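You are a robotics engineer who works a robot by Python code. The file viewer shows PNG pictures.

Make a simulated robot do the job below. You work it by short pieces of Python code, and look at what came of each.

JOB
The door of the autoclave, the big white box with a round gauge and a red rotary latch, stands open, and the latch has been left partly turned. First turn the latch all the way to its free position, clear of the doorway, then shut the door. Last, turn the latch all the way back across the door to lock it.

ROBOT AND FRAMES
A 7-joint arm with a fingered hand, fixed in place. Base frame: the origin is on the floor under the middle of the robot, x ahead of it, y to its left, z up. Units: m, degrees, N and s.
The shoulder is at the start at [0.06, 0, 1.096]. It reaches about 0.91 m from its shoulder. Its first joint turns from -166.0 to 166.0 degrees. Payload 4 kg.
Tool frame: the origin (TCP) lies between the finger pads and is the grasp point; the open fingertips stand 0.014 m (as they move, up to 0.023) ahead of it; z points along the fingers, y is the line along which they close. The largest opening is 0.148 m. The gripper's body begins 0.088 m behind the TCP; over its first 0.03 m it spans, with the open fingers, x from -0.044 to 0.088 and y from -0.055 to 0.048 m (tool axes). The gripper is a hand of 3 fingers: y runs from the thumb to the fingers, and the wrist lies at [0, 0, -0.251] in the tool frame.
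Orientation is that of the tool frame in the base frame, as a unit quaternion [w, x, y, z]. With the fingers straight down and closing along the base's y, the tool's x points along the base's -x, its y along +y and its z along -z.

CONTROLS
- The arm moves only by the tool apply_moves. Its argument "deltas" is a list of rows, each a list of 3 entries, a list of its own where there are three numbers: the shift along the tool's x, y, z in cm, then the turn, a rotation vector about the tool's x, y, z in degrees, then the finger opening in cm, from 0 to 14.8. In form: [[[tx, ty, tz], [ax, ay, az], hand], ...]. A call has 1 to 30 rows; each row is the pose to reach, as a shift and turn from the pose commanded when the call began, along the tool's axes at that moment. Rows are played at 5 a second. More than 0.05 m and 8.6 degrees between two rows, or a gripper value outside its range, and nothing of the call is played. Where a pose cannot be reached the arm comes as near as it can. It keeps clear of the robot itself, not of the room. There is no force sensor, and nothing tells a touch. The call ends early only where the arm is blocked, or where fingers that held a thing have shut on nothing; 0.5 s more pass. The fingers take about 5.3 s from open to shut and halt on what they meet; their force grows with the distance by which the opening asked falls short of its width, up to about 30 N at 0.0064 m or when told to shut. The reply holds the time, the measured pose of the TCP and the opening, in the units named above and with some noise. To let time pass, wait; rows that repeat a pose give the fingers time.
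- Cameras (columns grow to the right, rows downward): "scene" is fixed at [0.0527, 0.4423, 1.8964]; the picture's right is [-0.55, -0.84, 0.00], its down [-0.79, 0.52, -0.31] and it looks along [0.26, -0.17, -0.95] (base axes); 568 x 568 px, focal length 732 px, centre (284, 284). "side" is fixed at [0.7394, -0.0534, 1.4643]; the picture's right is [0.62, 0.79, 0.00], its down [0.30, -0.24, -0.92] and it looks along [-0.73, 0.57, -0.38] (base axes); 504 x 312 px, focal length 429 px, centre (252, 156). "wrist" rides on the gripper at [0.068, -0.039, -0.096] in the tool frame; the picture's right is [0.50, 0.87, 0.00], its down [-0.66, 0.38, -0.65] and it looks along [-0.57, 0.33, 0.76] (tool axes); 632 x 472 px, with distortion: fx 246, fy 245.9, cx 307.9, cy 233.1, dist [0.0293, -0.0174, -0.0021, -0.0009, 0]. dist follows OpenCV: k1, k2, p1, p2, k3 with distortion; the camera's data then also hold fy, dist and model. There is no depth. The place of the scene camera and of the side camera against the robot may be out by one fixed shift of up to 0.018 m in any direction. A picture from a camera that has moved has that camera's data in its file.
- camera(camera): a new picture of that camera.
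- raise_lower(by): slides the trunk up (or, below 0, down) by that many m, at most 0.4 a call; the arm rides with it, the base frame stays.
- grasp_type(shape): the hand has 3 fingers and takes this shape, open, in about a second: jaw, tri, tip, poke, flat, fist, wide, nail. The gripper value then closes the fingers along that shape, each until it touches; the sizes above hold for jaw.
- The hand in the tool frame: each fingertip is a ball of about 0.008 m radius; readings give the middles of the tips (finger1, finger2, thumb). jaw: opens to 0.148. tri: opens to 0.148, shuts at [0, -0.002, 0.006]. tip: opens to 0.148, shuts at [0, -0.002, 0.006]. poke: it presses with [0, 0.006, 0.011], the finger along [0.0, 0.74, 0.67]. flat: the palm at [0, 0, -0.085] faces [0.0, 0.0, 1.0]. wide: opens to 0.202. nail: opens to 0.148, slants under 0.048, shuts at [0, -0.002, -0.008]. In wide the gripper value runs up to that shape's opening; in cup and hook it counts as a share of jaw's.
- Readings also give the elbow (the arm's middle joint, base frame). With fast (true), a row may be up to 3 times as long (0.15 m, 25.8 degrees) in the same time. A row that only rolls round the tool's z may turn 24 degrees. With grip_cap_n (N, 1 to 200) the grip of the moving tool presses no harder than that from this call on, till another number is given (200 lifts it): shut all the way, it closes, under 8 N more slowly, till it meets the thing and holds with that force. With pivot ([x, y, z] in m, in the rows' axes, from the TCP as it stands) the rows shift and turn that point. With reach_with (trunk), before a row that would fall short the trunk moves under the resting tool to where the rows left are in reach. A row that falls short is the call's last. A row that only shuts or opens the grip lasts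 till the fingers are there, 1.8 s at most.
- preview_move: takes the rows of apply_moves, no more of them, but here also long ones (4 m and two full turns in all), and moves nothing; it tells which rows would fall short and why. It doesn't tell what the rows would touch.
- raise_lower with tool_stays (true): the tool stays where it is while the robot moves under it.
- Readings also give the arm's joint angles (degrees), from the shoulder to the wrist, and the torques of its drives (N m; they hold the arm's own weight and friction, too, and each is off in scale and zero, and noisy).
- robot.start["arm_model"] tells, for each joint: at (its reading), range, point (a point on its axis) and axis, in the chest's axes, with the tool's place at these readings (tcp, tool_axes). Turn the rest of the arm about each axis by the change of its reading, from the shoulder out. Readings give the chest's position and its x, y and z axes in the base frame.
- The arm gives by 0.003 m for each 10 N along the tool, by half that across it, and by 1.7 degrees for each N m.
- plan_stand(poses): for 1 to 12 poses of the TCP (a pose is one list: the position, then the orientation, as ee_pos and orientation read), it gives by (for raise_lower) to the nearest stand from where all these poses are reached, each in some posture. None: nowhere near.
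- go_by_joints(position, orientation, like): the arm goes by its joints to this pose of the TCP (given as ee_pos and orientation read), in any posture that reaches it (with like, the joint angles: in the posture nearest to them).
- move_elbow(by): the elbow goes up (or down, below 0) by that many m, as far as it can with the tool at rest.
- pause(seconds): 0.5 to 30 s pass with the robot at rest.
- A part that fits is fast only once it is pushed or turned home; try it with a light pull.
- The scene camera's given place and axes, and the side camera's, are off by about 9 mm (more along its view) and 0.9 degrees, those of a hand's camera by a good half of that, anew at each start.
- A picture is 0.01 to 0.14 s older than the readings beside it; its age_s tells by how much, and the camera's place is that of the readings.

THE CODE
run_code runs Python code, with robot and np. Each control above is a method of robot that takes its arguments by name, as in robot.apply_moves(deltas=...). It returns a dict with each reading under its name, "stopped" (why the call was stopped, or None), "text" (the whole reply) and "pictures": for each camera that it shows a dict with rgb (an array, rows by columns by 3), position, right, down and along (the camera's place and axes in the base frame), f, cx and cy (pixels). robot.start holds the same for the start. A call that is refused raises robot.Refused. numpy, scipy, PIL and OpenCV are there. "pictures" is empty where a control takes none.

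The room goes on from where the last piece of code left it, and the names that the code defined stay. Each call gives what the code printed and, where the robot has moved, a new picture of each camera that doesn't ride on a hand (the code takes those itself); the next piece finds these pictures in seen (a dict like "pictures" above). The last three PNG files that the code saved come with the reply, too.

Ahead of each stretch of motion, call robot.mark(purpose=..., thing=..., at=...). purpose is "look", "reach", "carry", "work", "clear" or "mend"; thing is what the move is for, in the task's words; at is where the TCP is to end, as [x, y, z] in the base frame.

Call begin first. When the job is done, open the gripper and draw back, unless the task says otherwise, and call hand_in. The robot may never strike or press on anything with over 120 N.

Request:
begin()

```text
The code runs in /workdir/runs/start0.
t: 0.0
ee_pos: [0.29, 0.2941, 1.3378]
orientation: [0.0, -0.001, 1.0, 0.0]
opening: 0.1479
shape: jaw
fingertips: [[0.0707, 0.0409, 0.0064], [-0.0714, 0.041, 0.0061], [-0.0006, -0.0815, 0.0055]]
joint angles: [-48.4, 10.0, 4.8, 55.5, -0.9, 114.6, -37.2]
joint torques: [-0.03, -7.03, -1.68, -8.8, -0.02, -0.17, -0.03]
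elbow: [0.1196, 0.0711, 1.4219]
trunk travel left (down, up): [-0.531, 0.059]
chest position: [0.0005, 0.0004, 1.0956]
chest axes: [[1.0, 0.0, 0.0], [0.0, 1.0, -0.0001], [0.0, 0.0001, 1.0]]
at 0 s; pictures: scene, side
```

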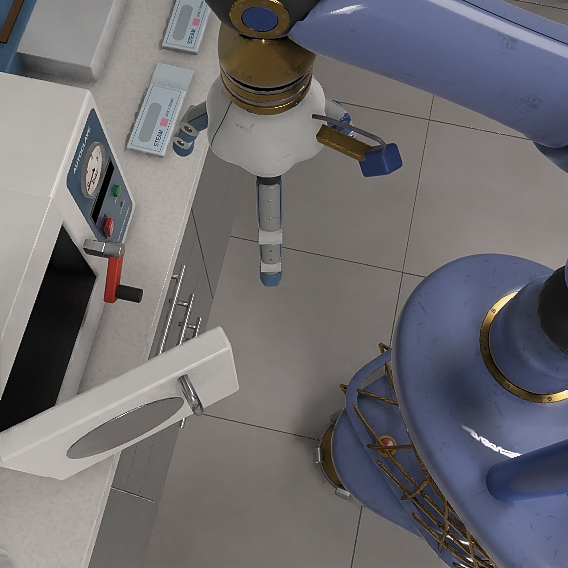

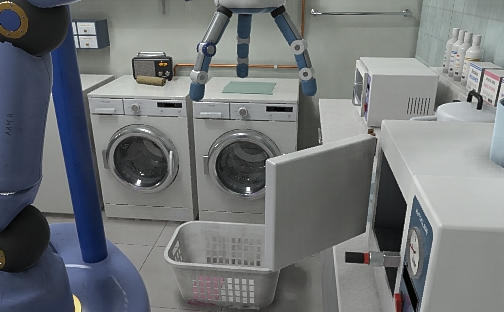

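```python
import numpy as np, cv2
from PIL import Image
s=robot.start
print({k:v for k,v in s.items() if k not in('pictures','text')})
for k,p in s['pictures'].items():
    print(k,{a:b for a,b in p.items() if a!='rgb'})
w=robot.camera(camera='wrist')
print(w['text'])
print({a:b for a,b in w['pictures']['wrist'].items() if a!='rgb'})
def up(p,name,box=None,sc=3):
    im=Image.fromarray(np.asarray(p['rgb']).astype(np.uint8))
    if box: im=im.crop(box)
    im=im.resize((int(im.width*sc),int(im.height*sc)),Image.BICUBIC); im.save(name)
up(s['pictures']['scene'],'a.png',(0,100,284,500),3)
up(s['pictures']['side'],'b.png',(240,100,504,312),4)
up(w['pictures']['wrist'],'c.png',None,2)
```

```text
{'stopped': None, 't': 0.0, 'ee_pos': [0.29, 0.2941, 1.3378], 'orientation': [0.0, -0.001, 1.0, 0.0], 'opening': 0.1479, 'shape': 'jaw', 'fingertips': [[0.0707, 0.0409, 0.0064], [-0.0714, 0.041, 0.0061], [-0.0006, -0.0815, 0.0055]], 'joint angles': [-48.4, 10.0, 4.8, 55.5, -0.9, 114.6, -37.2], 'joint torques': [-0.03, -7.03, -1.68, -8.8, -0.02, -0.17, -0.03], 'elbow': [0.1196, 0.0711, 1.4219], 'trunk travel left (down, up)': [-0.531, 0.059], 'chest position': [0.0005, 0.0004, 1.0956], 'chest axes': [[1.0, 0.0, 0.0], [0.0, 1.0, -0.0001], [0.0, 0.0001, 1.0]], 'arm_model': {'at': [-48.39, 9.98, 4.83, 55.46, -0.87, 114.59, -37.18], 'range': [[-164.0, 164.0], [-84.0, 118.0], [-147.0, 147.0], [2.0, 147.0], [-164.0, 164.0], [-115.0, 115.0], [-172.0, 172.0]], 'point': [[0.06, -0.0001, -0.1617], [0.06, -0.0001, 0.0002], [0.0716, 0.0129, 0.0997], [0.1202, 0.0722, 0.3254], [0.1684, 0.1347, 0.4017], [0.2894, 0.2939, 0.4932], [0.2894, 0.2939, 0.4232]], 'axis': [[0.0, 0.0001, -1.0], [-0.7476, 0.6641, 0.0001], [0.1151, 0.1294, 0.9849], [-0.8001, 0.5997, 0.0147], [0.5502, 0.7238, 0.4163], [-0.7963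, 0.6049, 0.0008], [-0.0005, 0.0007, -1.0]], 'slides': [False, False, False, False, False, False, False], 'tcp': [0.2893, 0.2941, 0.2426], 'tool_axes': [[-1.0, 0.0007, 0.0005], [0.0007, 1.0, 0.0007], [-0.0005, 0.0007, -1.0]]}}
scene {'position': array([0.0527, 0.4423, 1.8964]), 'right': array([-0.5492, -0.8357,  0.    ]), 'down': array([-0.7941,  0.5218, -0.3116]), 'along': array([ 0.2604, -0.1711, -0.9502]), 'f': 732.0, 'cx': 284.0, 'cy': 284.0, 'age_s': 0.097}
wrist {'position': array([0.2214, 0.2556, 1.4351]), 'right': array([-4.990e-01,  8.667e-01,  2.000e-04]), 'down': array([0.6548, 0.3768, 0.6552]), 'along': array([ 0.5678,  0.3271, -0.7554]), 'f': 246.0, 'cx': 307.9, 'cy': 233.1, 'fy': 245.9, 'dist': array([ 0.0293, -0.0174, -0.0021, -0.0009,  0.    ]), 'model': 'radial', 'age_s': 0.081}
side {'position': array([ 0.7394, -0.0534,  1.4643]), 'right': array([0.6183, 0.7859, 0.    ]), 'down': array([ 0.2996, -0.2357, -0.9245]), 'along': array([-0.7266,  0.5716, -0.3813]), 'f': 428.6, 'cx': 252.0, 'cy': 156.0, 'age_s': 0.073}
taken
{'position': array([0.2214, 0.2556, 1.4351]), 'right': array([-4.990e-01,  8.667e-01,  2.000e-04]), 'down': array([0.6548, 0.3768, 0.6552]), 'along': array([ 0.5678,  0.3271, -0.7554]), 'f': 246.0, 'cx': 307.9, 'cy': 233.1, 'fy': 245.9, 'dist': array([ 0.0293, -0.0174, -0.0021, -0.0009,  0.    ]), 'model': 'radial', 'age_s': 0.081}
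at 0 s; pictures: a.png, b.png, c.png
```

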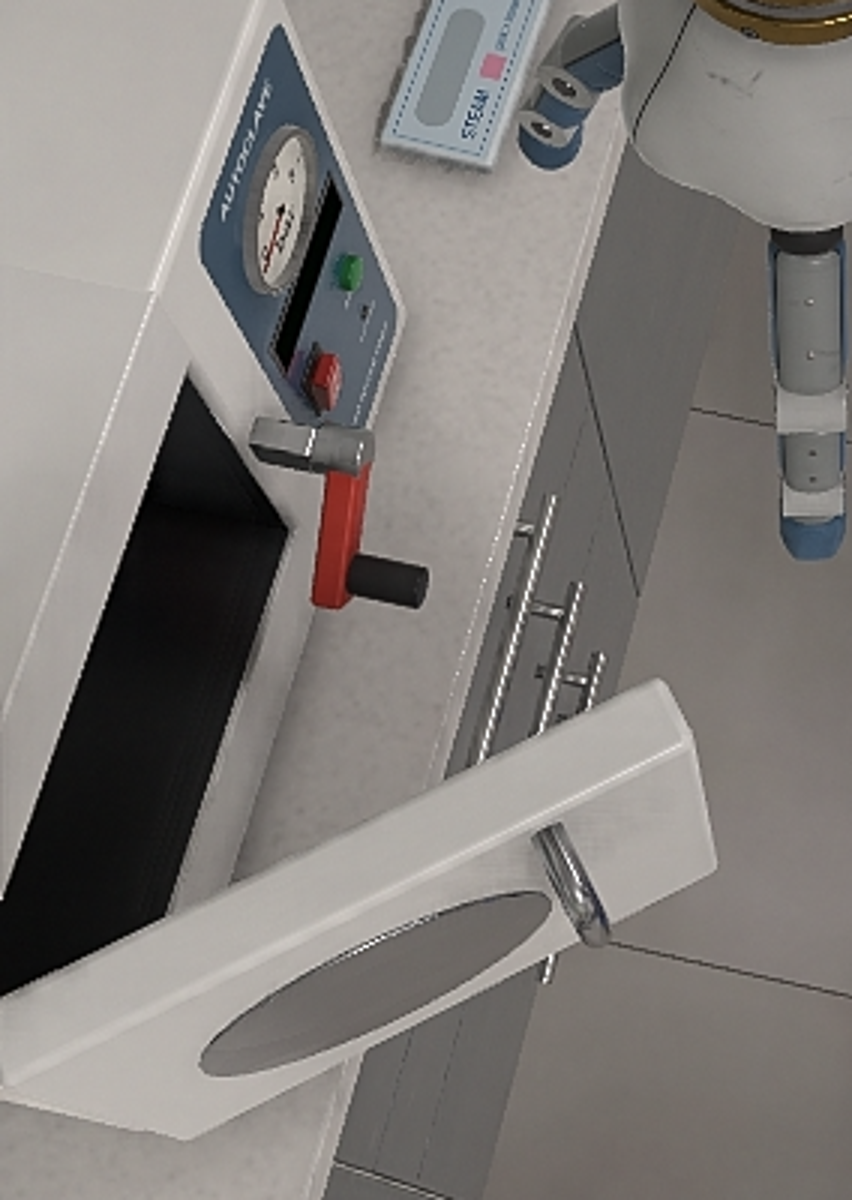

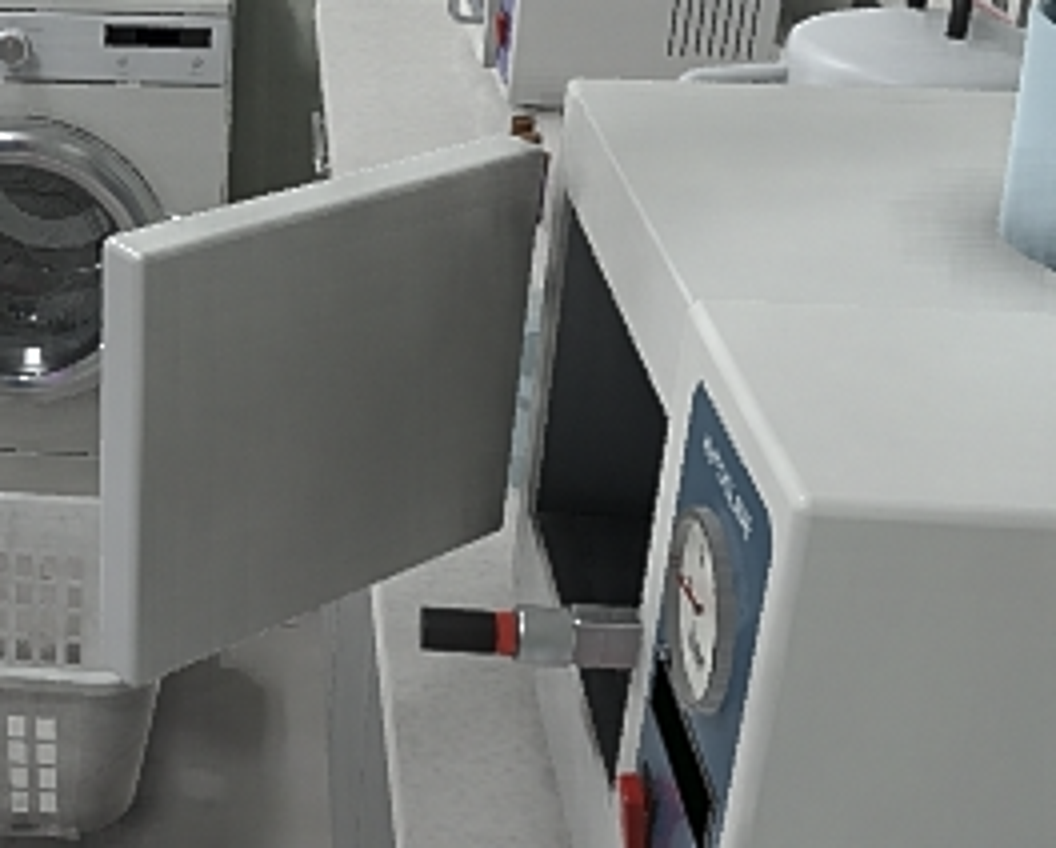

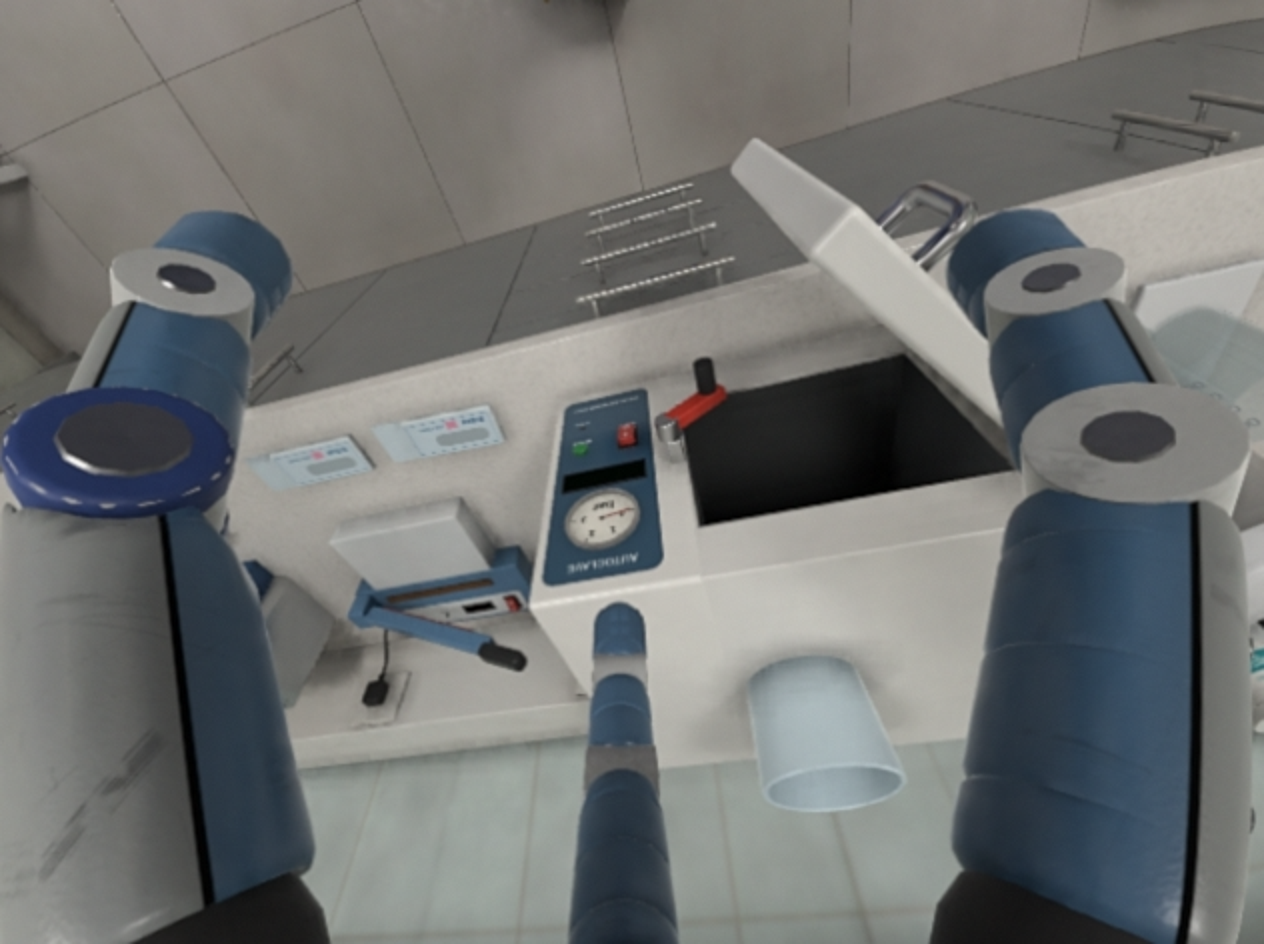

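```python
P0={'scene':s['pictures']['scene'],'side':s['pictures']['side'],'wrist':w['pictures']['wrist']}
def grid(p,name,box,sc=8,step=10):
    im=np.asarray(p['rgb']).astype(np.uint8)[box[1]:box[3],box[0]:box[2]]
    im=cv2.resize(im,None,fx=sc,fy=sc,interpolation=cv2.INTER_CUBIC).copy()
    for x in range((box[0]+step-1)//step*step,box[2],step):
        X=int((x-box[0]+0.5)*sc); cv2.line(im,(X,0),(X,8),(255,255,0),1); cv2.putText(im,str(x),(X-12,20),0,0.4,(255,255,0),1)
        for y in range((box[1]+step-1)//step*step,box[3],step):
            Y=int((y-box[1]+0.5)*sc); cv2.circle(im,(X,Y),1,(0,255,0),-1)
    for y in range((box[1]+step-1)//step*step,box[3],step):
        Y=int((y-box[1]+0.5)*sc); cv2.putText(im,str(y),(0,Y+4),0,0.4,(255,255,0),1)
    Image.fromarray(im).save(name)
grid(P0['scene'],'a.png',(40,185,160,320),8)
grid(P0['side'],'b.png',(325,215,435,312),9)
grid(P0['wrist'],'c.png',(255,165,385,315),7)
```

```text
at 0 s; pictures: a.png, b.png, c.png
```

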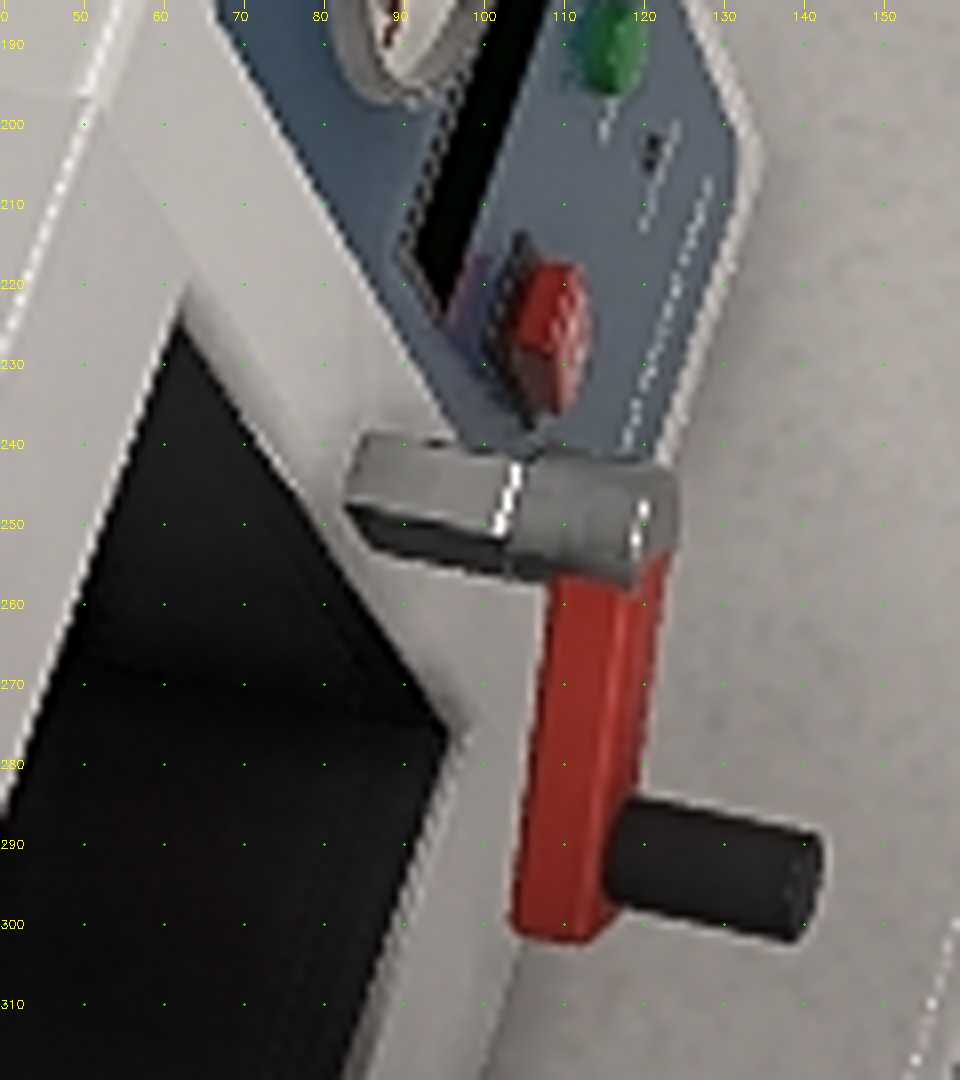

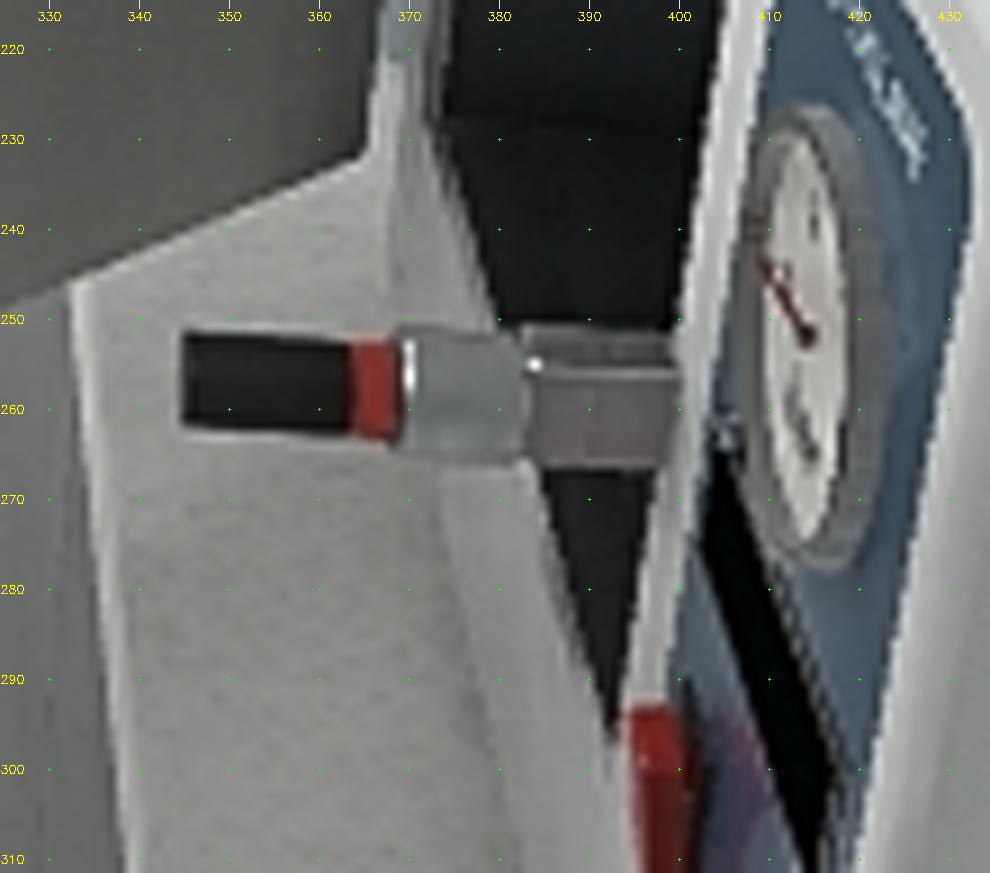

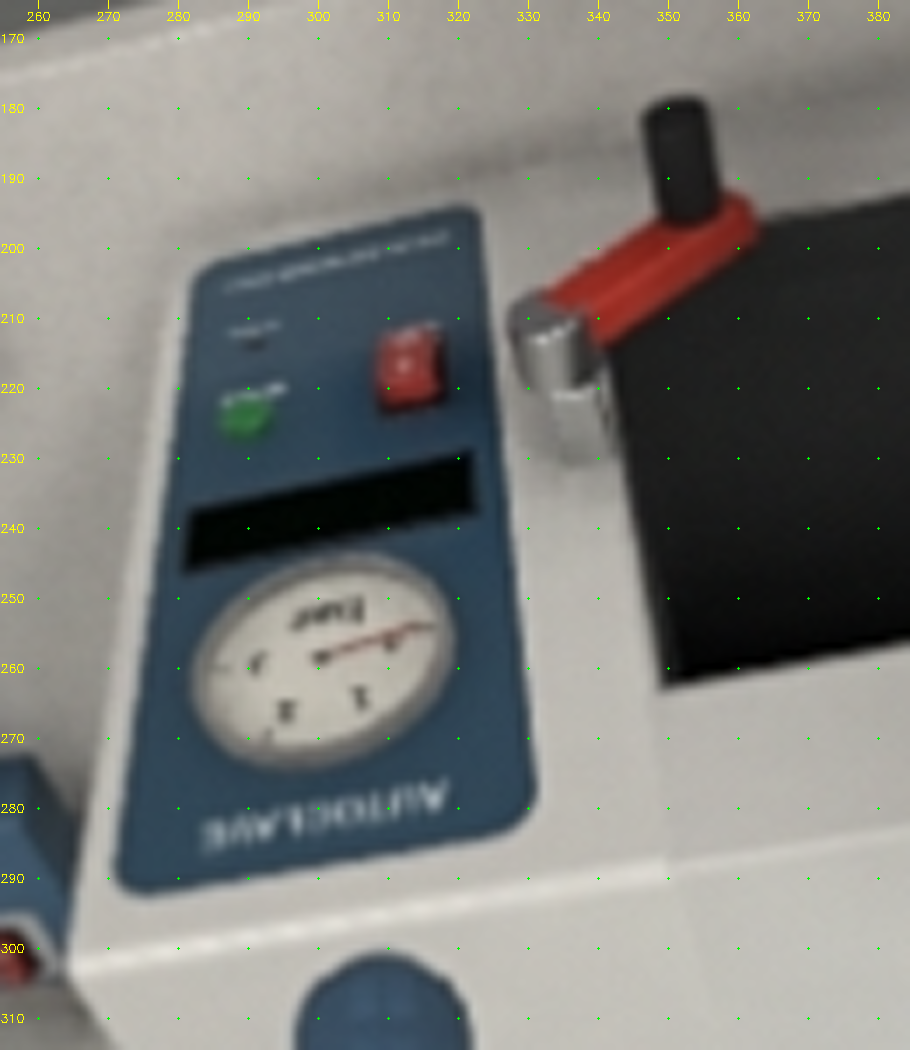

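```python
grid(P0['scene'],'a.png',(0,310,250,490),5)
grid(P0['side'],'b.png',(255,110,455,285),6)
grid(P0['wrist'],'c.png',(350,55,530,255),6)
```

```text
at 0 s; pictures: a.png, b.png, c.png
```

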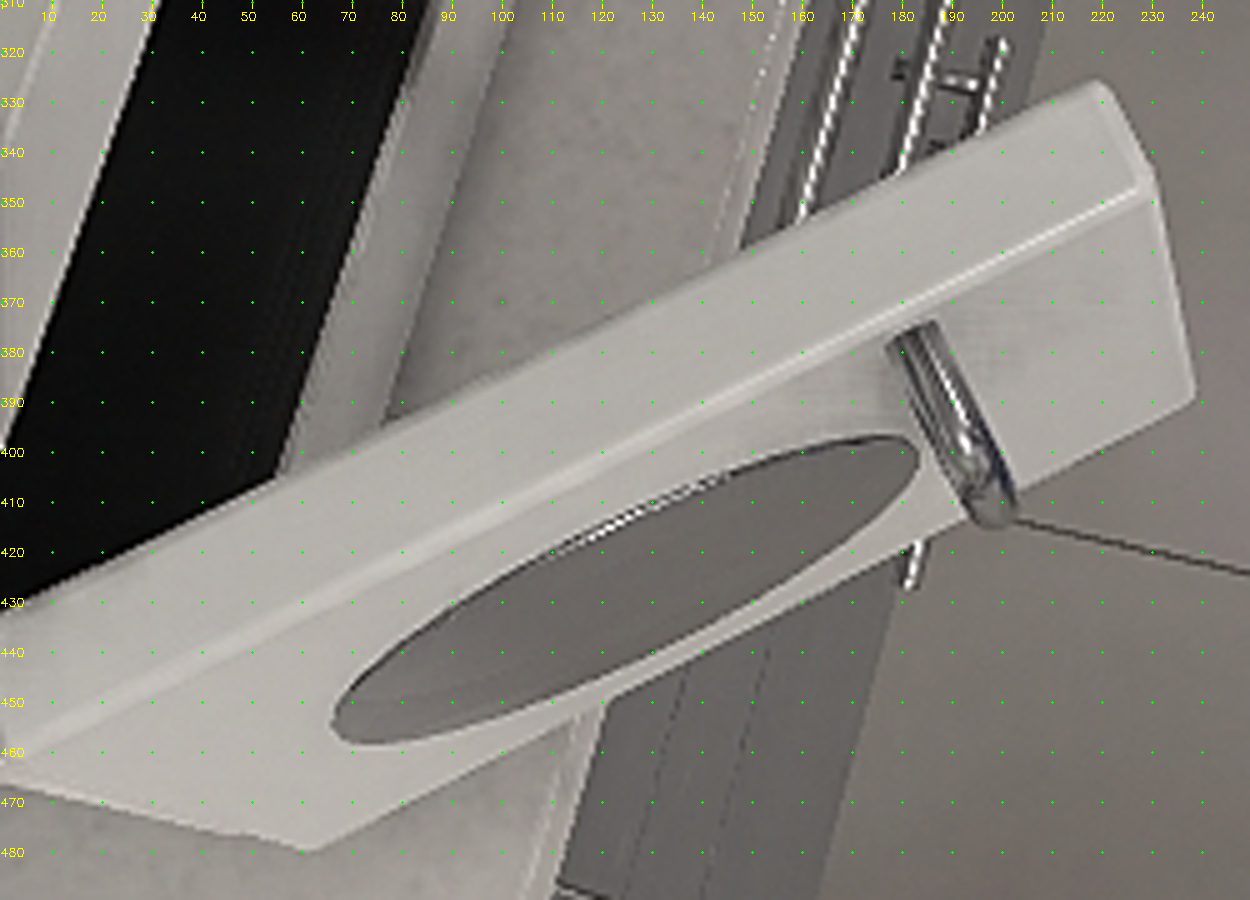

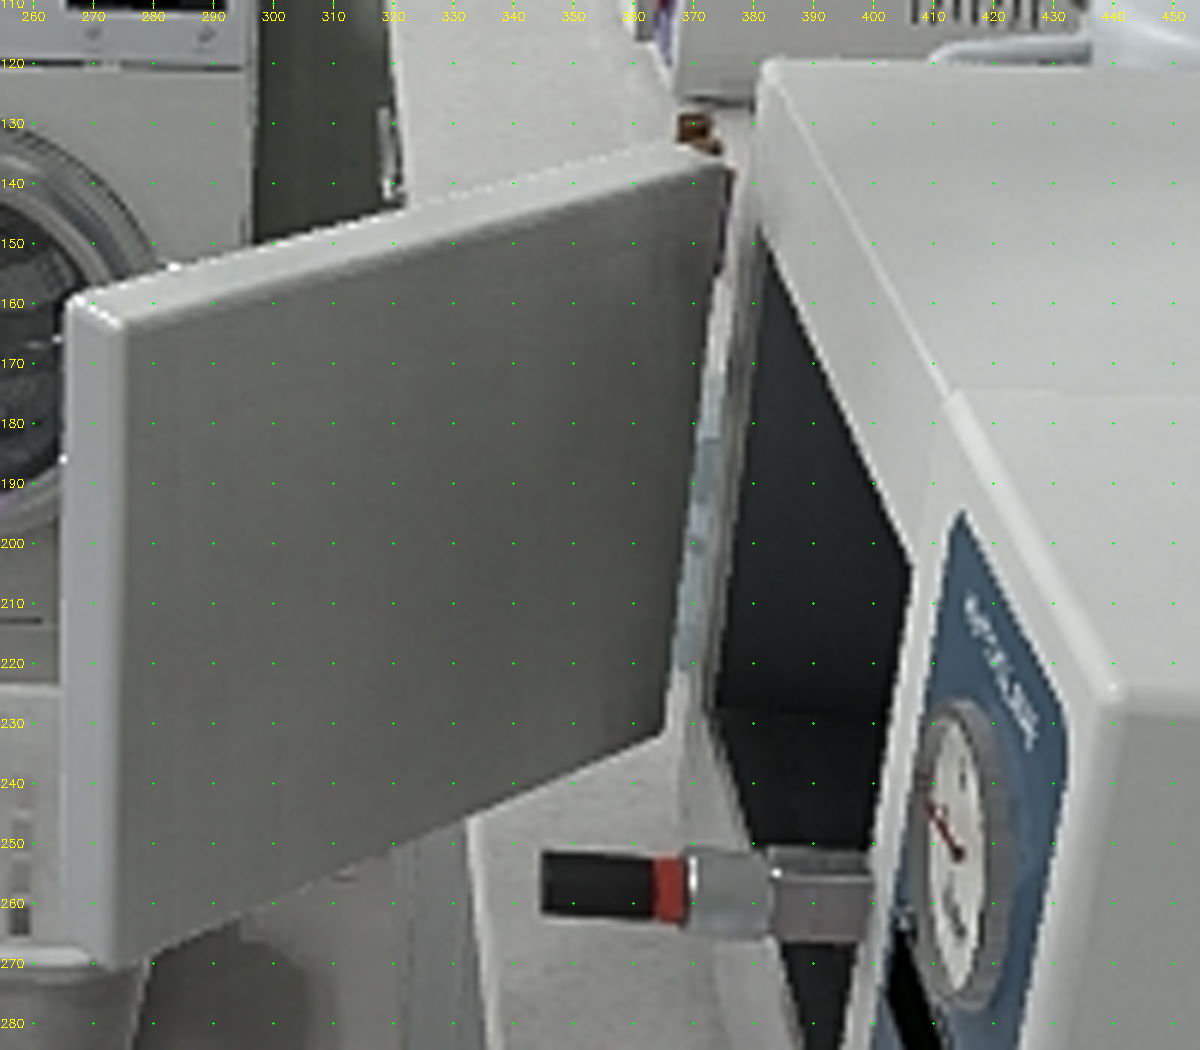

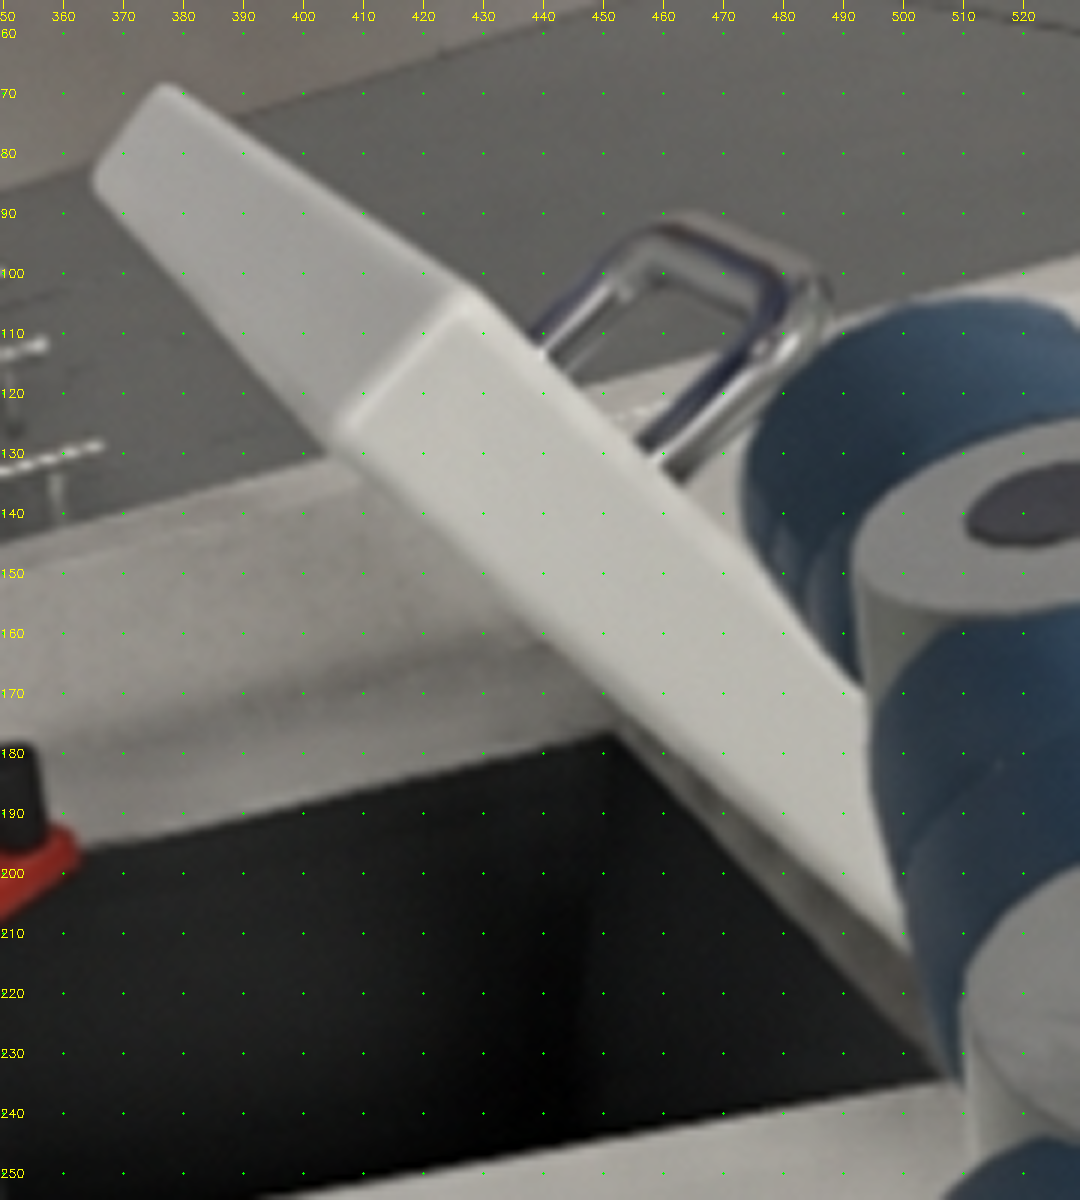

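```python
grid(P0['scene'],'a.png',(160,80,370,300),5)
grid(P0['side'],'b.png',(175,0,335,110),7)
grid(P0['scene'],'c.png',(30,75,160,245),7)
```

```text
at 0 s; pictures: a.png, b.png, c.png
```

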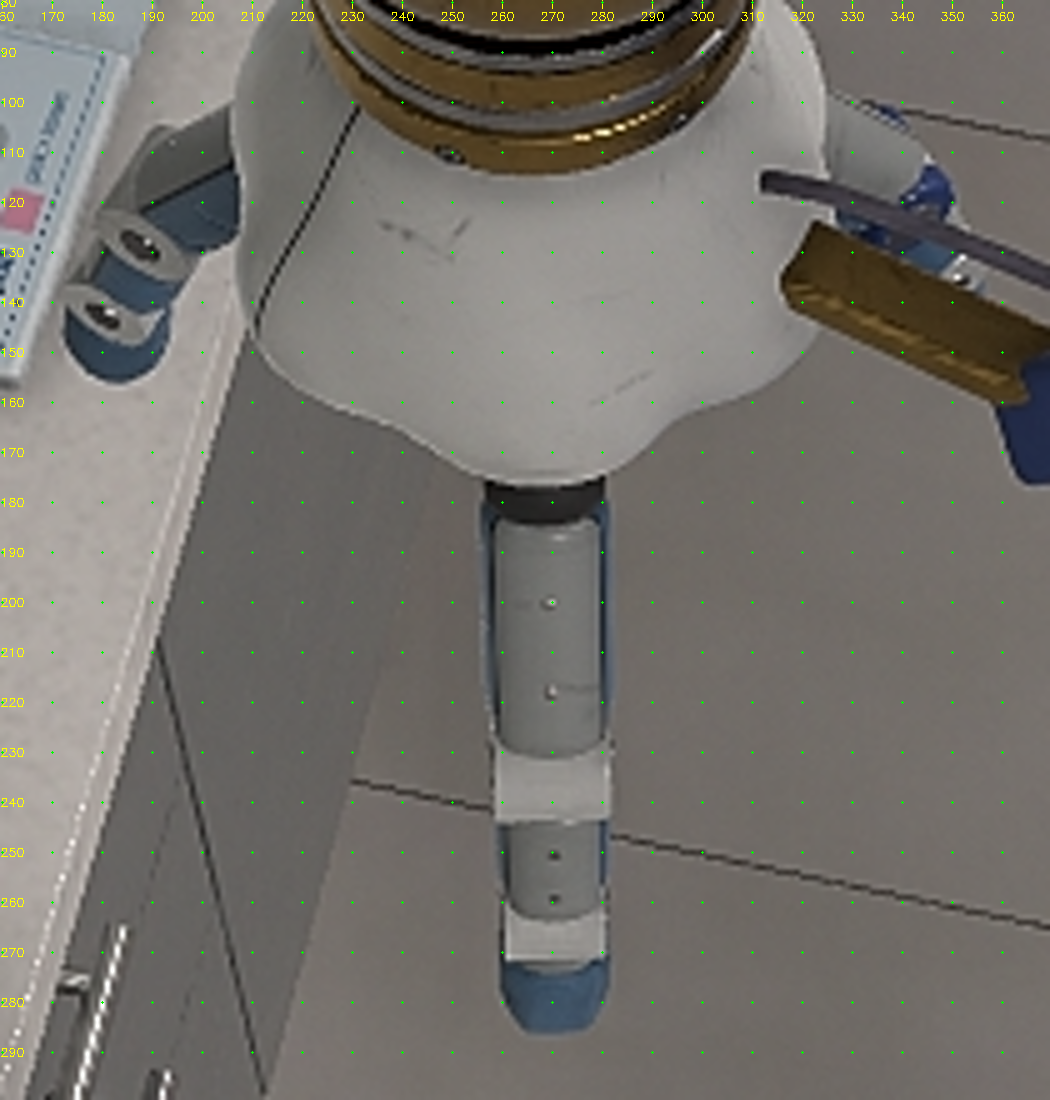

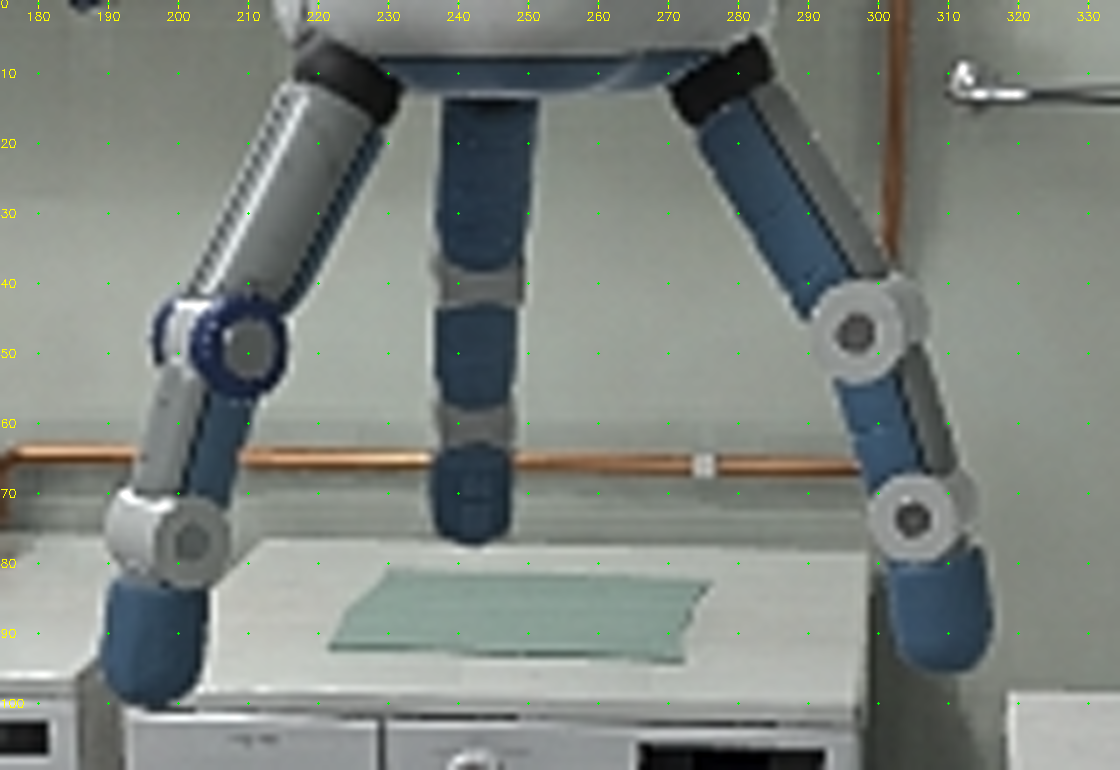

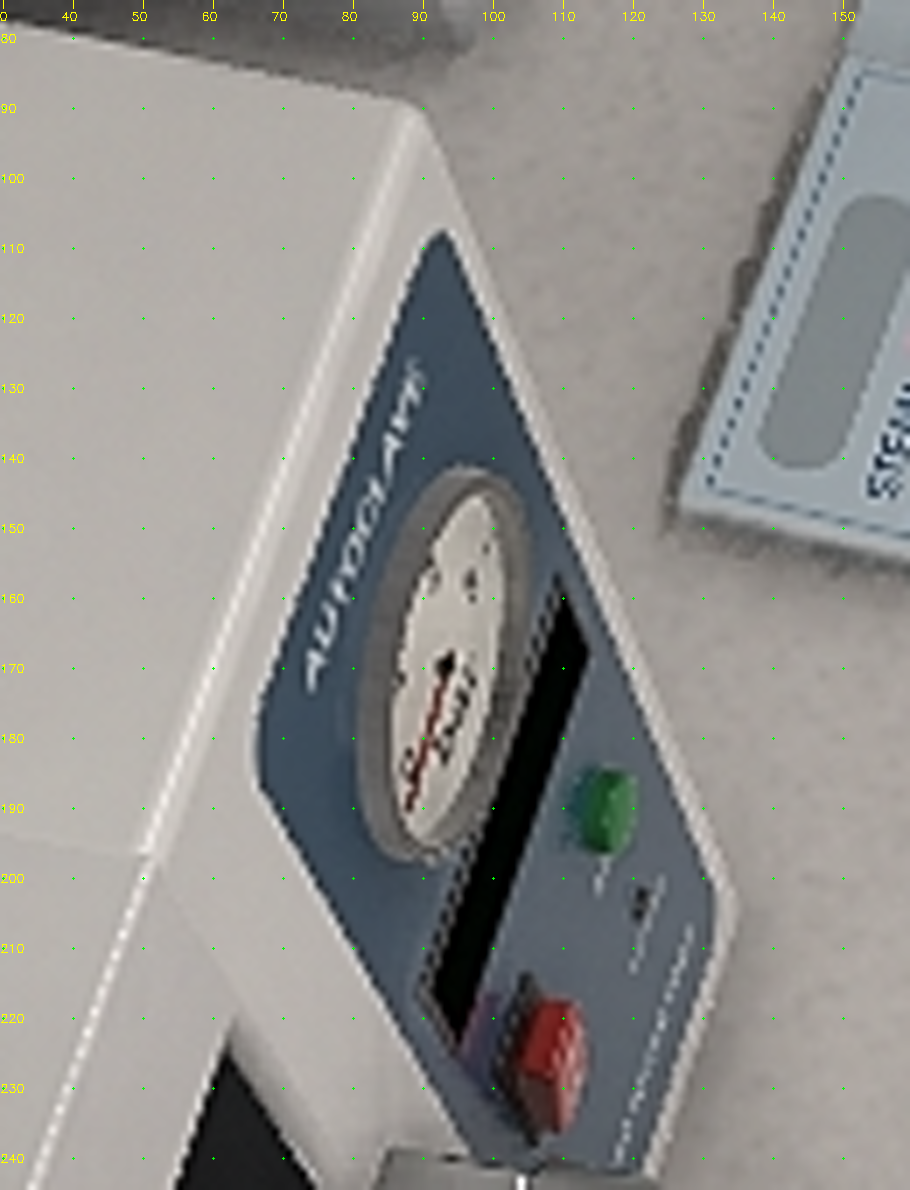

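```python
from scipy.spatial.transform import Rotation as Rot
from scipy.optimize import least_squares
np.set_printoptions(precision=4,suppress=True,linewidth=150)
def q2R(q): return Rot.from_quat([q[1],q[2],q[3],q[0]]).as_matrix()
def R2q(R):
    q=Rot.from_matrix(R).as_quat(); return [float(q[3]),float(q[0]),float(q[1]),float(q[2])]
def camR(p):
    M=np.array([p['right'],p['down'],p['along']]).T
    U,_,V=np.linalg.svd(M); return U@V
def proj(p,X,c=np.zeros(6)):
    R=camR(p); pos=np.array(p['position'])+R@c[:3]; R=R@Rot.from_rotvec(c[3:]).as_matrix()
    Y=(np.atleast_2d(X)-pos)@R
    x=Y[:,0]/Y[:,2]; y=Y[:,1]/Y[:,2]
    if 'dist' in p:
        k1,k2,p1,p2,k3=p['dist']; r2=x*x+y*y; d=1+k1*r2+k2*r2*r2+k3*r2**3
        x,y=x*d+2*p1*x*y+p2*(r2+2*x*x), y*d+p1*(r2+2*y*y)+2*p2*x*y
    out=np.stack([p['f']*x+p['cx'],p.get('fy',p['f'])*y+p['cy']],1)
    return out[0] if np.ndim(X)==1 else out
def ray(p,uv,c=np.zeros(6)):
    R=camR(p); pos=np.array(p['position'])+R@c[:3]; R=R@Rot.from_rotvec(c[3:]).as_matrix()
    K=np.array([[p['f'],0,p['cx']],[0,p.get('fy',p['f']),p['cy']],[0,0,1]])
    xy=cv2.undistortPoints(np.array([[uv]],float),K,np.array(p.get('dist',np.zeros(5)),float))[0,0]
    d=R@np.array([xy[0],xy[1],1]); return pos,d/np.linalg.norm(d)
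def tri(rs):
    A=np.zeros((3,3));b=np.zeros(3)
    for o,d in rs:
        M=np.eye(3)-np.outer(d,d);A+=M;b+=M@o
    return np.linalg.solve(A,b)
obs={
'gauge':{'scene':(93.3,169.4),'side':(414.2,251.7),'wrist':(300.4,258.4)},
'open_tr':{'scene':(62,224.5),'side':(406.5,203.5),'wrist':(349,263)},
'top_seam':{'scene':(51,197),'side':(413.3,175.5),'wrist':(349.5,288.8)},
'top_corner':{'scene':(88,91),'side':(440,225.5),'wrist':(265,302.7)},
'knob_end':{'scene':(139.8,295.3),'side':(345,256.6),'wrist':(350.7,181.5)},
'hub_end':{'scene':(121.3,250),'side':(368.7,258.3),'wrist':(332,210.5)},
'door_ti':{'scene':(219.5,326.5),'side':(274.5,163.3),'wrist':(406,126)},
'door_to':{'scene':(229.5,346.5),'side':(266.5,159.7),'wrist':(427,104)},
'door_bo':{'scene':(238.5,389),'wrist':(377,68.5)},
'door_bi':{'side':(274,271),'wrist':(364.5,85)},
'open_bl':{'side':(373,227.5),'wrist':(452,176)},
'green':{'scene':(117.5,190.5),'wrist':(289.5,223.3)},
'dot':{'scene':(121,203.6),'wrist':(291,213.6)},
'disp_br':{'scene':(113.7,167),'wrist':(281.7,237.6)},
'disp_bl':{'scene':(94.8,224.5),'wrist':(322,228.8)},
}
for k,o in obs.items():
    X=tri([ray(P0[c],uv) for c,uv in o.items()])
    print(k,X,{c:np.round(proj(P0[c],X)-uv,1) for c,uv in o.items()})
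R0=q2R(s['orientation']);p0=np.array(s['ee_pos'])
tips=[p0+R0@np.array(t) for t in s['fingertips']]
for t in tips: print(t,[proj(P0[c],t) for c in P0])
```

```text
gauge [0.5016 0.4075 1.1336] {'scene': array([ 2.9, -3.6]), 'side': array([1.8, 0.2]), 'wrist': array([ 2.9, -1. ])}
open_tr [0.446  0.4691 1.1602] {'scene': array([ 3.1, -3.8]), 'side': array([2. , 0.3]), 'wrist': array([ 3.2, -1.1])}
top_seam [0.4519 0.4638 1.21  ] {'scene': array([ 2.2, -2.4]), 'side': array([ 1.7, -0.2]), 'wrist': array([ 2. , -1.1])}
top_corner [0.5448 0.3698 1.2098] {'scene': array([ 2.4, -5.2]), 'side': array([ 1.4, -0.6]), 'wrist': array([ 3.5, -2.2])}
knob_end [0.3718 0.4372 1.0386] {'scene': array([ 5. , -2.2]), 'side': array([2.6, 0.7]), 'wrist': array([2.8, 0. ])}
hub_end [0.4233 0.4279 1.0695] {'scene': array([ 4.2, -2.6]), 'side': array([2.9, 0.3]), 'wrist': array([ 2.6, -0.7])}
door_ti [0.2447 0.387  1.1765] {'scene': array([ 6.2, -0.1]), 'side': array([1.4, 1. ]), 'wrist': array([2.7, 3.7])}
door_to [0.2209 0.3897 1.1751] {'scene': array([6.5, 0.7]), 'side': array([1.5, 0.7]), 'wrist': array([1.5, 4.4])}
door_bo [0.2248 0.3962 0.9226] {'scene': array([3.6, 1.9]), 'wrist': array([-0.5,  3.8])}
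door_bi [0.2492 0.3815 0.9628] {'side': array([-1.2,  0.3]), 'wrist': array([0.5, 1.4])}
open_bl [0.2854 0.6291 0.9801] {'side': array([ 0.1, -0.1]), 'wrist': array([-0.1, -0.2])}
green [0.5346 0.3933 1.0048] {'scene': array([-0.4, -3.8]), 'wrist': array([ 1.8, -1.4])}
dot [0.5383 0.3967 0.961 ] {'scene': array([-0.6, -4. ]), 'wrist': array([ 1.8, -1.6])}
disp_br [0.5421 0.3827 1.0508] {'scene': array([-0. , -4.5]), 'wrist': array([ 2.3, -1.6])}
disp_bl [0.4851 0.4435 1.0465] {'scene': array([-0.6, -2.5]), 'wrist': array([ 1.1, -1.1])}
[0.2192 0.3349 1.3314] [array([281.9754, 269.0242]), array([241.1397,  73.961 ]), array([476.2841, 137.3697])]
[0.3613 0.3352 1.3317] [array([191.8029, 139.9884]), array([308.1214,  91.5517]), array([306.7897, 305.2882])]
[0.2908 0.2126 1.3323] [array([354.3216, 131.0807]), array([196.5662,  95.0787]), array([133.551, 140.387])]
at 0 s; pictures: none, as the robot has not moved
```

```python
obs['open_br']={'scene':(95.7,276)}
obs['open_tl']={'side':(381.3,148.5),'wrist':(507,234.5)}
obs['door_hi_t']={'side':(375.5,137)}
obs['door_hi_b']={'side':(365,231.7)}
obs['door_ho_b']={'scene':(62,480)}
obs['knob_base']={'scene':(117.5,290.7),'side':(363,257.5),'wrist':(352.8,193)}
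obs['post_base']={'side':(399.7,258.6),'scene':(86.5,246.5)}
names=list(obs)
X0={k:(tri([ray(P0[c],uv) for c,uv in o.items()]) if len(o)>1 else None) for k,o in obs.items()}
X0['open_br']=np.array([.446,.469,.98]);X0['door_hi_t']=np.array([.26,.64,1.176]);X0['door_hi_b']=np.array([.26,.64,.96]);X0['door_ho_b']=np.array([.24,.64,.96])
tipobs=[('scene',0,(270.3,277)),('scene',1,(183,146)),('side',0,(242,72)),('side',1,(309.5,89)),('side',2,(196,94)),('wrist',1,(309.5,311.5)),('wrist',0,(497,131)),('wrist',2,(121,133))]
cams=['scene','side','wrist']
def unpack(x):
    C={c:x[6*i:6*i+6] for i,c in enumerate(cams)}
    X={k:x[19+3*i:22+3*i] for i,k in enumerate(names)}
    return C,x[18],X
def res(x):
    C,psi,X=unpack(x); r=[]
    u=np.array([np.cos(psi),np.sin(psi),0]); n=np.array([u[1],-u[0],0])
    for k,o in obs.items():
        for c,uv in o.items(): r+=list((proj(P0[c],X[k],C[c])-uv)/(1.2 if 'door' in k or 'top' in k or 'base' in k else .6))
    for c,i,uv in tipobs: r+=list((proj(P0[c],tips[i],C[c])-uv)/(5 if c=='wrist' else 1.5))
    for c in cams:
        sg=np.array([.011,.011,.016,.012,.012,.012]) if c!='wrist' else np.array([.004,.004,.007,.007,.007,.007])
        r+=list(C[c]/sg)
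    e=.001
    for k in ['open_br','open_bl','open_tl','dot','disp_br','disp_bl','post_base']: r.append((X[k]-X['open_tr'])@n/.0015)
    r.append((X['top_seam']-X['top_corner'])@n/e)
    for a,b in [('open_tr','open_br'),('open_tl','open_bl'),('door_ti','door_bi'),('door_to','door_bo'),('door_hi_t','door_hi_b')]: r+=list((X[a]-X[b])[:2]/(e if 'open' in a else .002))
    for a,b in [('open_tr','open_tl'),('open_br','open_bl'),('top_seam','top_corner'),('door_ti','door_to'),('door_ti','door_hi_t'),('door_bi','door_bo'),('door_bi','door_hi_b'),('door_bi','door_ho_b'),('disp_br','disp_bl'),('knob_end','knob_base'),('hub_end','post_base')]: r.append((X[a]-X[b])[2]/e)
    r.append((X['knob_end']-X['knob_base'])@u/e); r.append((X['hub_end']-X['post_base'])@u/e)
    return np.array(r)
x0=np.concatenate([np.zeros(18),[-np.pi/4]]+[X0[k] for k in names])
sol=least_squares(res,x0,loss='soft_l1',f_scale=2)
C,psi,X=unpack(sol.x)
u=np.array([np.cos(psi),np.sin(psi),0]); n=np.array([u[1],-u[0],0]); ez=np.array([0,0,1.])
print(sol.cost,np.degrees(psi),u,n)
for c in cams: print(c,C[c][:3],np.degrees(C[c][3:]))
O=X['post_base']
for k in names: print(k,X[k],'unz',np.array([u,n,ez])@(X[k]-O),{c:np.round(proj(P0[c],X[k],C[c])-uv,1) for c,uv in obs[k].items()})
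for c,i,uv in tipobs: print(c,i,proj(P0[c],tips[i],C[c])-uv)
```

```text
22.778180094346766 -44.91931475916738 [ 0.7081 -0.7061  0.    ] [-0.7061 -0.7081  0.    ]
scene [ 0.0012  0.0019 -0.001 ] [ 0.8175  0.8034 -0.8245]
side [0.0017 0.0061 0.0052] [ 0.4626 -0.2678  0.1144]
wrist [-0.0009 -0.0005  0.0098] [0.4726 0.0591 0.1462]
gauge [0.4991 0.3998 1.1352] unz [0.07   0.0025 0.0614] {'scene': array([-0.1,  0.1]), 'side': array([-0.2,  0.1]), 'wrist': array([-0.1,  0.2])}
open_tr [0.4435 0.4606 1.1615] unz [-0.0123 -0.0013  0.0876] {'scene': array([ 0.1, -1. ]), 'side': array([-0.2,  0.1]), 'wrist': array([ 1.4, -0.3])}
top_seam [0.4505 0.4557 1.2092] unz [-0.0039 -0.0027  0.1354] {'scene': array([-0.3,  0.2]), 'side': array([-0.1,  0.4]), 'wrist': array([-0.2,  0.1])}
top_corner [0.5429 0.3637 1.209 ] unz [ 0.1265 -0.0029  0.1352] {'scene': array([0.2, 0. ]), 'side': array([ 0. , -0.3]), 'wrist': array([-0.2,  0.1])}
knob_end [0.3704 0.4272 1.0447] unz [-0.0405  0.0739 -0.0292] {'scene': array([ 0.1, -0.1]), 'side': array([0.3, 0. ]), 'wrist': array([ 0.3, -0.3])}
hub_end [0.421  0.4189 1.0739] unz [0.0012 0.0441 0.0001] {'scene': array([0.1, 0.3]), 'side': array([ 0.6, -0.4]), 'wrist': array([ 0. , -0.6])}
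door_ti [0.2468 0.3783 1.1802] unz [-0.0935  0.1958  0.1064] {'scene': array([0. , 0.3]), 'side': array([-0.5,  0.5]), 'wrist': array([-0.2,  0.9])}
door_to [0.2232 0.3808 1.1801] unz [-0.112   0.2108  0.1063] {'scene': array([0.2, 0.8]), 'side': array([-0.5, -0.5]), 'wrist': array([-0.3,  0.4])}
door_bo [0.2223 0.381  0.9665] unz [-0.1128  0.2113 -0.1073] {'scene': array([ 0.1, -0.4]), 'wrist': array([0.1, 0.2])}
door_bi [0.2486 0.3786 0.9666] unz [-0.0924  0.1943 -0.1072] {'side': array([-1. ,  0.3]), 'wrist': array([ 0.8, -0.1])}
open_bl [0.2861 0.6174 0.9879] unz [-0.2346 -0.0012 -0.086 ] {'side': array([-0.4, -0.4]), 'wrist': array([-0. ,  0.3])}
green [0.5174 0.3816 1.0293] unz [ 0.0957  0.0025 -0.0445] {'scene': array([0. , 0.1]), 'wrist': array([-0.2,  0.2])}
dot [0.5193 0.3843 0.9898] unz [ 0.0952 -0.0008 -0.084 ] {'scene': array([-0.2, -0.1]), 'wrist': array([ 0. , -0.2])}
disp_br [0.53   0.3728 1.065 ] unz [ 0.1109 -0.0002 -0.0088] {'scene': array([-0.4,  0.1]), 'wrist': array([-0.3, -0.2])}
disp_bl [0.4725 0.4301 1.065 ] unz [ 0.0297 -0.0001 -0.0088] {'scene': array([-0.3,  0.2]), 'wrist': array([-0.3,  0.1])}
open_br [0.4446 0.4613 0.9885] unz [-0.0121 -0.0025 -0.0853] {'scene': array([1. , 0.3])}
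open_tl [0.2858 0.6174 1.1618] unz [-0.2348 -0.001   0.088 ] {'side': array([0.4, 0. ]), 'wrist': array([-0.1, -0.2])}
door_hi_t [0.2676 0.6193 1.1801] unz [-0.249   0.0106  0.1063] {'side': array([-0. , -0.2])}
door_hi_b [0.2675 0.6193 0.9666] unz [-0.2491  0.0106 -0.1072] {'side': array([0. , 0.1])}
door_ho_b [0.2425 0.6222 0.9666] unz [-0.2688  0.0262 -0.1072] {'scene': array([ 0., -0.])}
knob_base [0.3898 0.4469 1.0445] unz [-0.0406  0.0463 -0.0293] {'scene': array([ 0.6, -0.1]), 'side': array([-0.3,  0.3]), 'wrist': array([0.5, 1.5])}
post_base [0.4513 0.451  1.0738] unz [0. 0. 0.] {'side': array([-0.2,  1. ]), 'scene': array([-0.7, -2.7])}
scene 0 [0.108  0.0003]
scene 1 [-0.5849  1.1562]
side 0 [-0.2237  0.8809]
side 1 [-0.3567  0.509 ]
side 2 [ 0.6018 -0.8296]
wrist 1 [-1.5125  0.8773]
wrist 0 [-1.7179 -0.3588]
wrist 2 [-3.4977  1.7681]
at 0 s; pictures: none, as the robot has not moved
```

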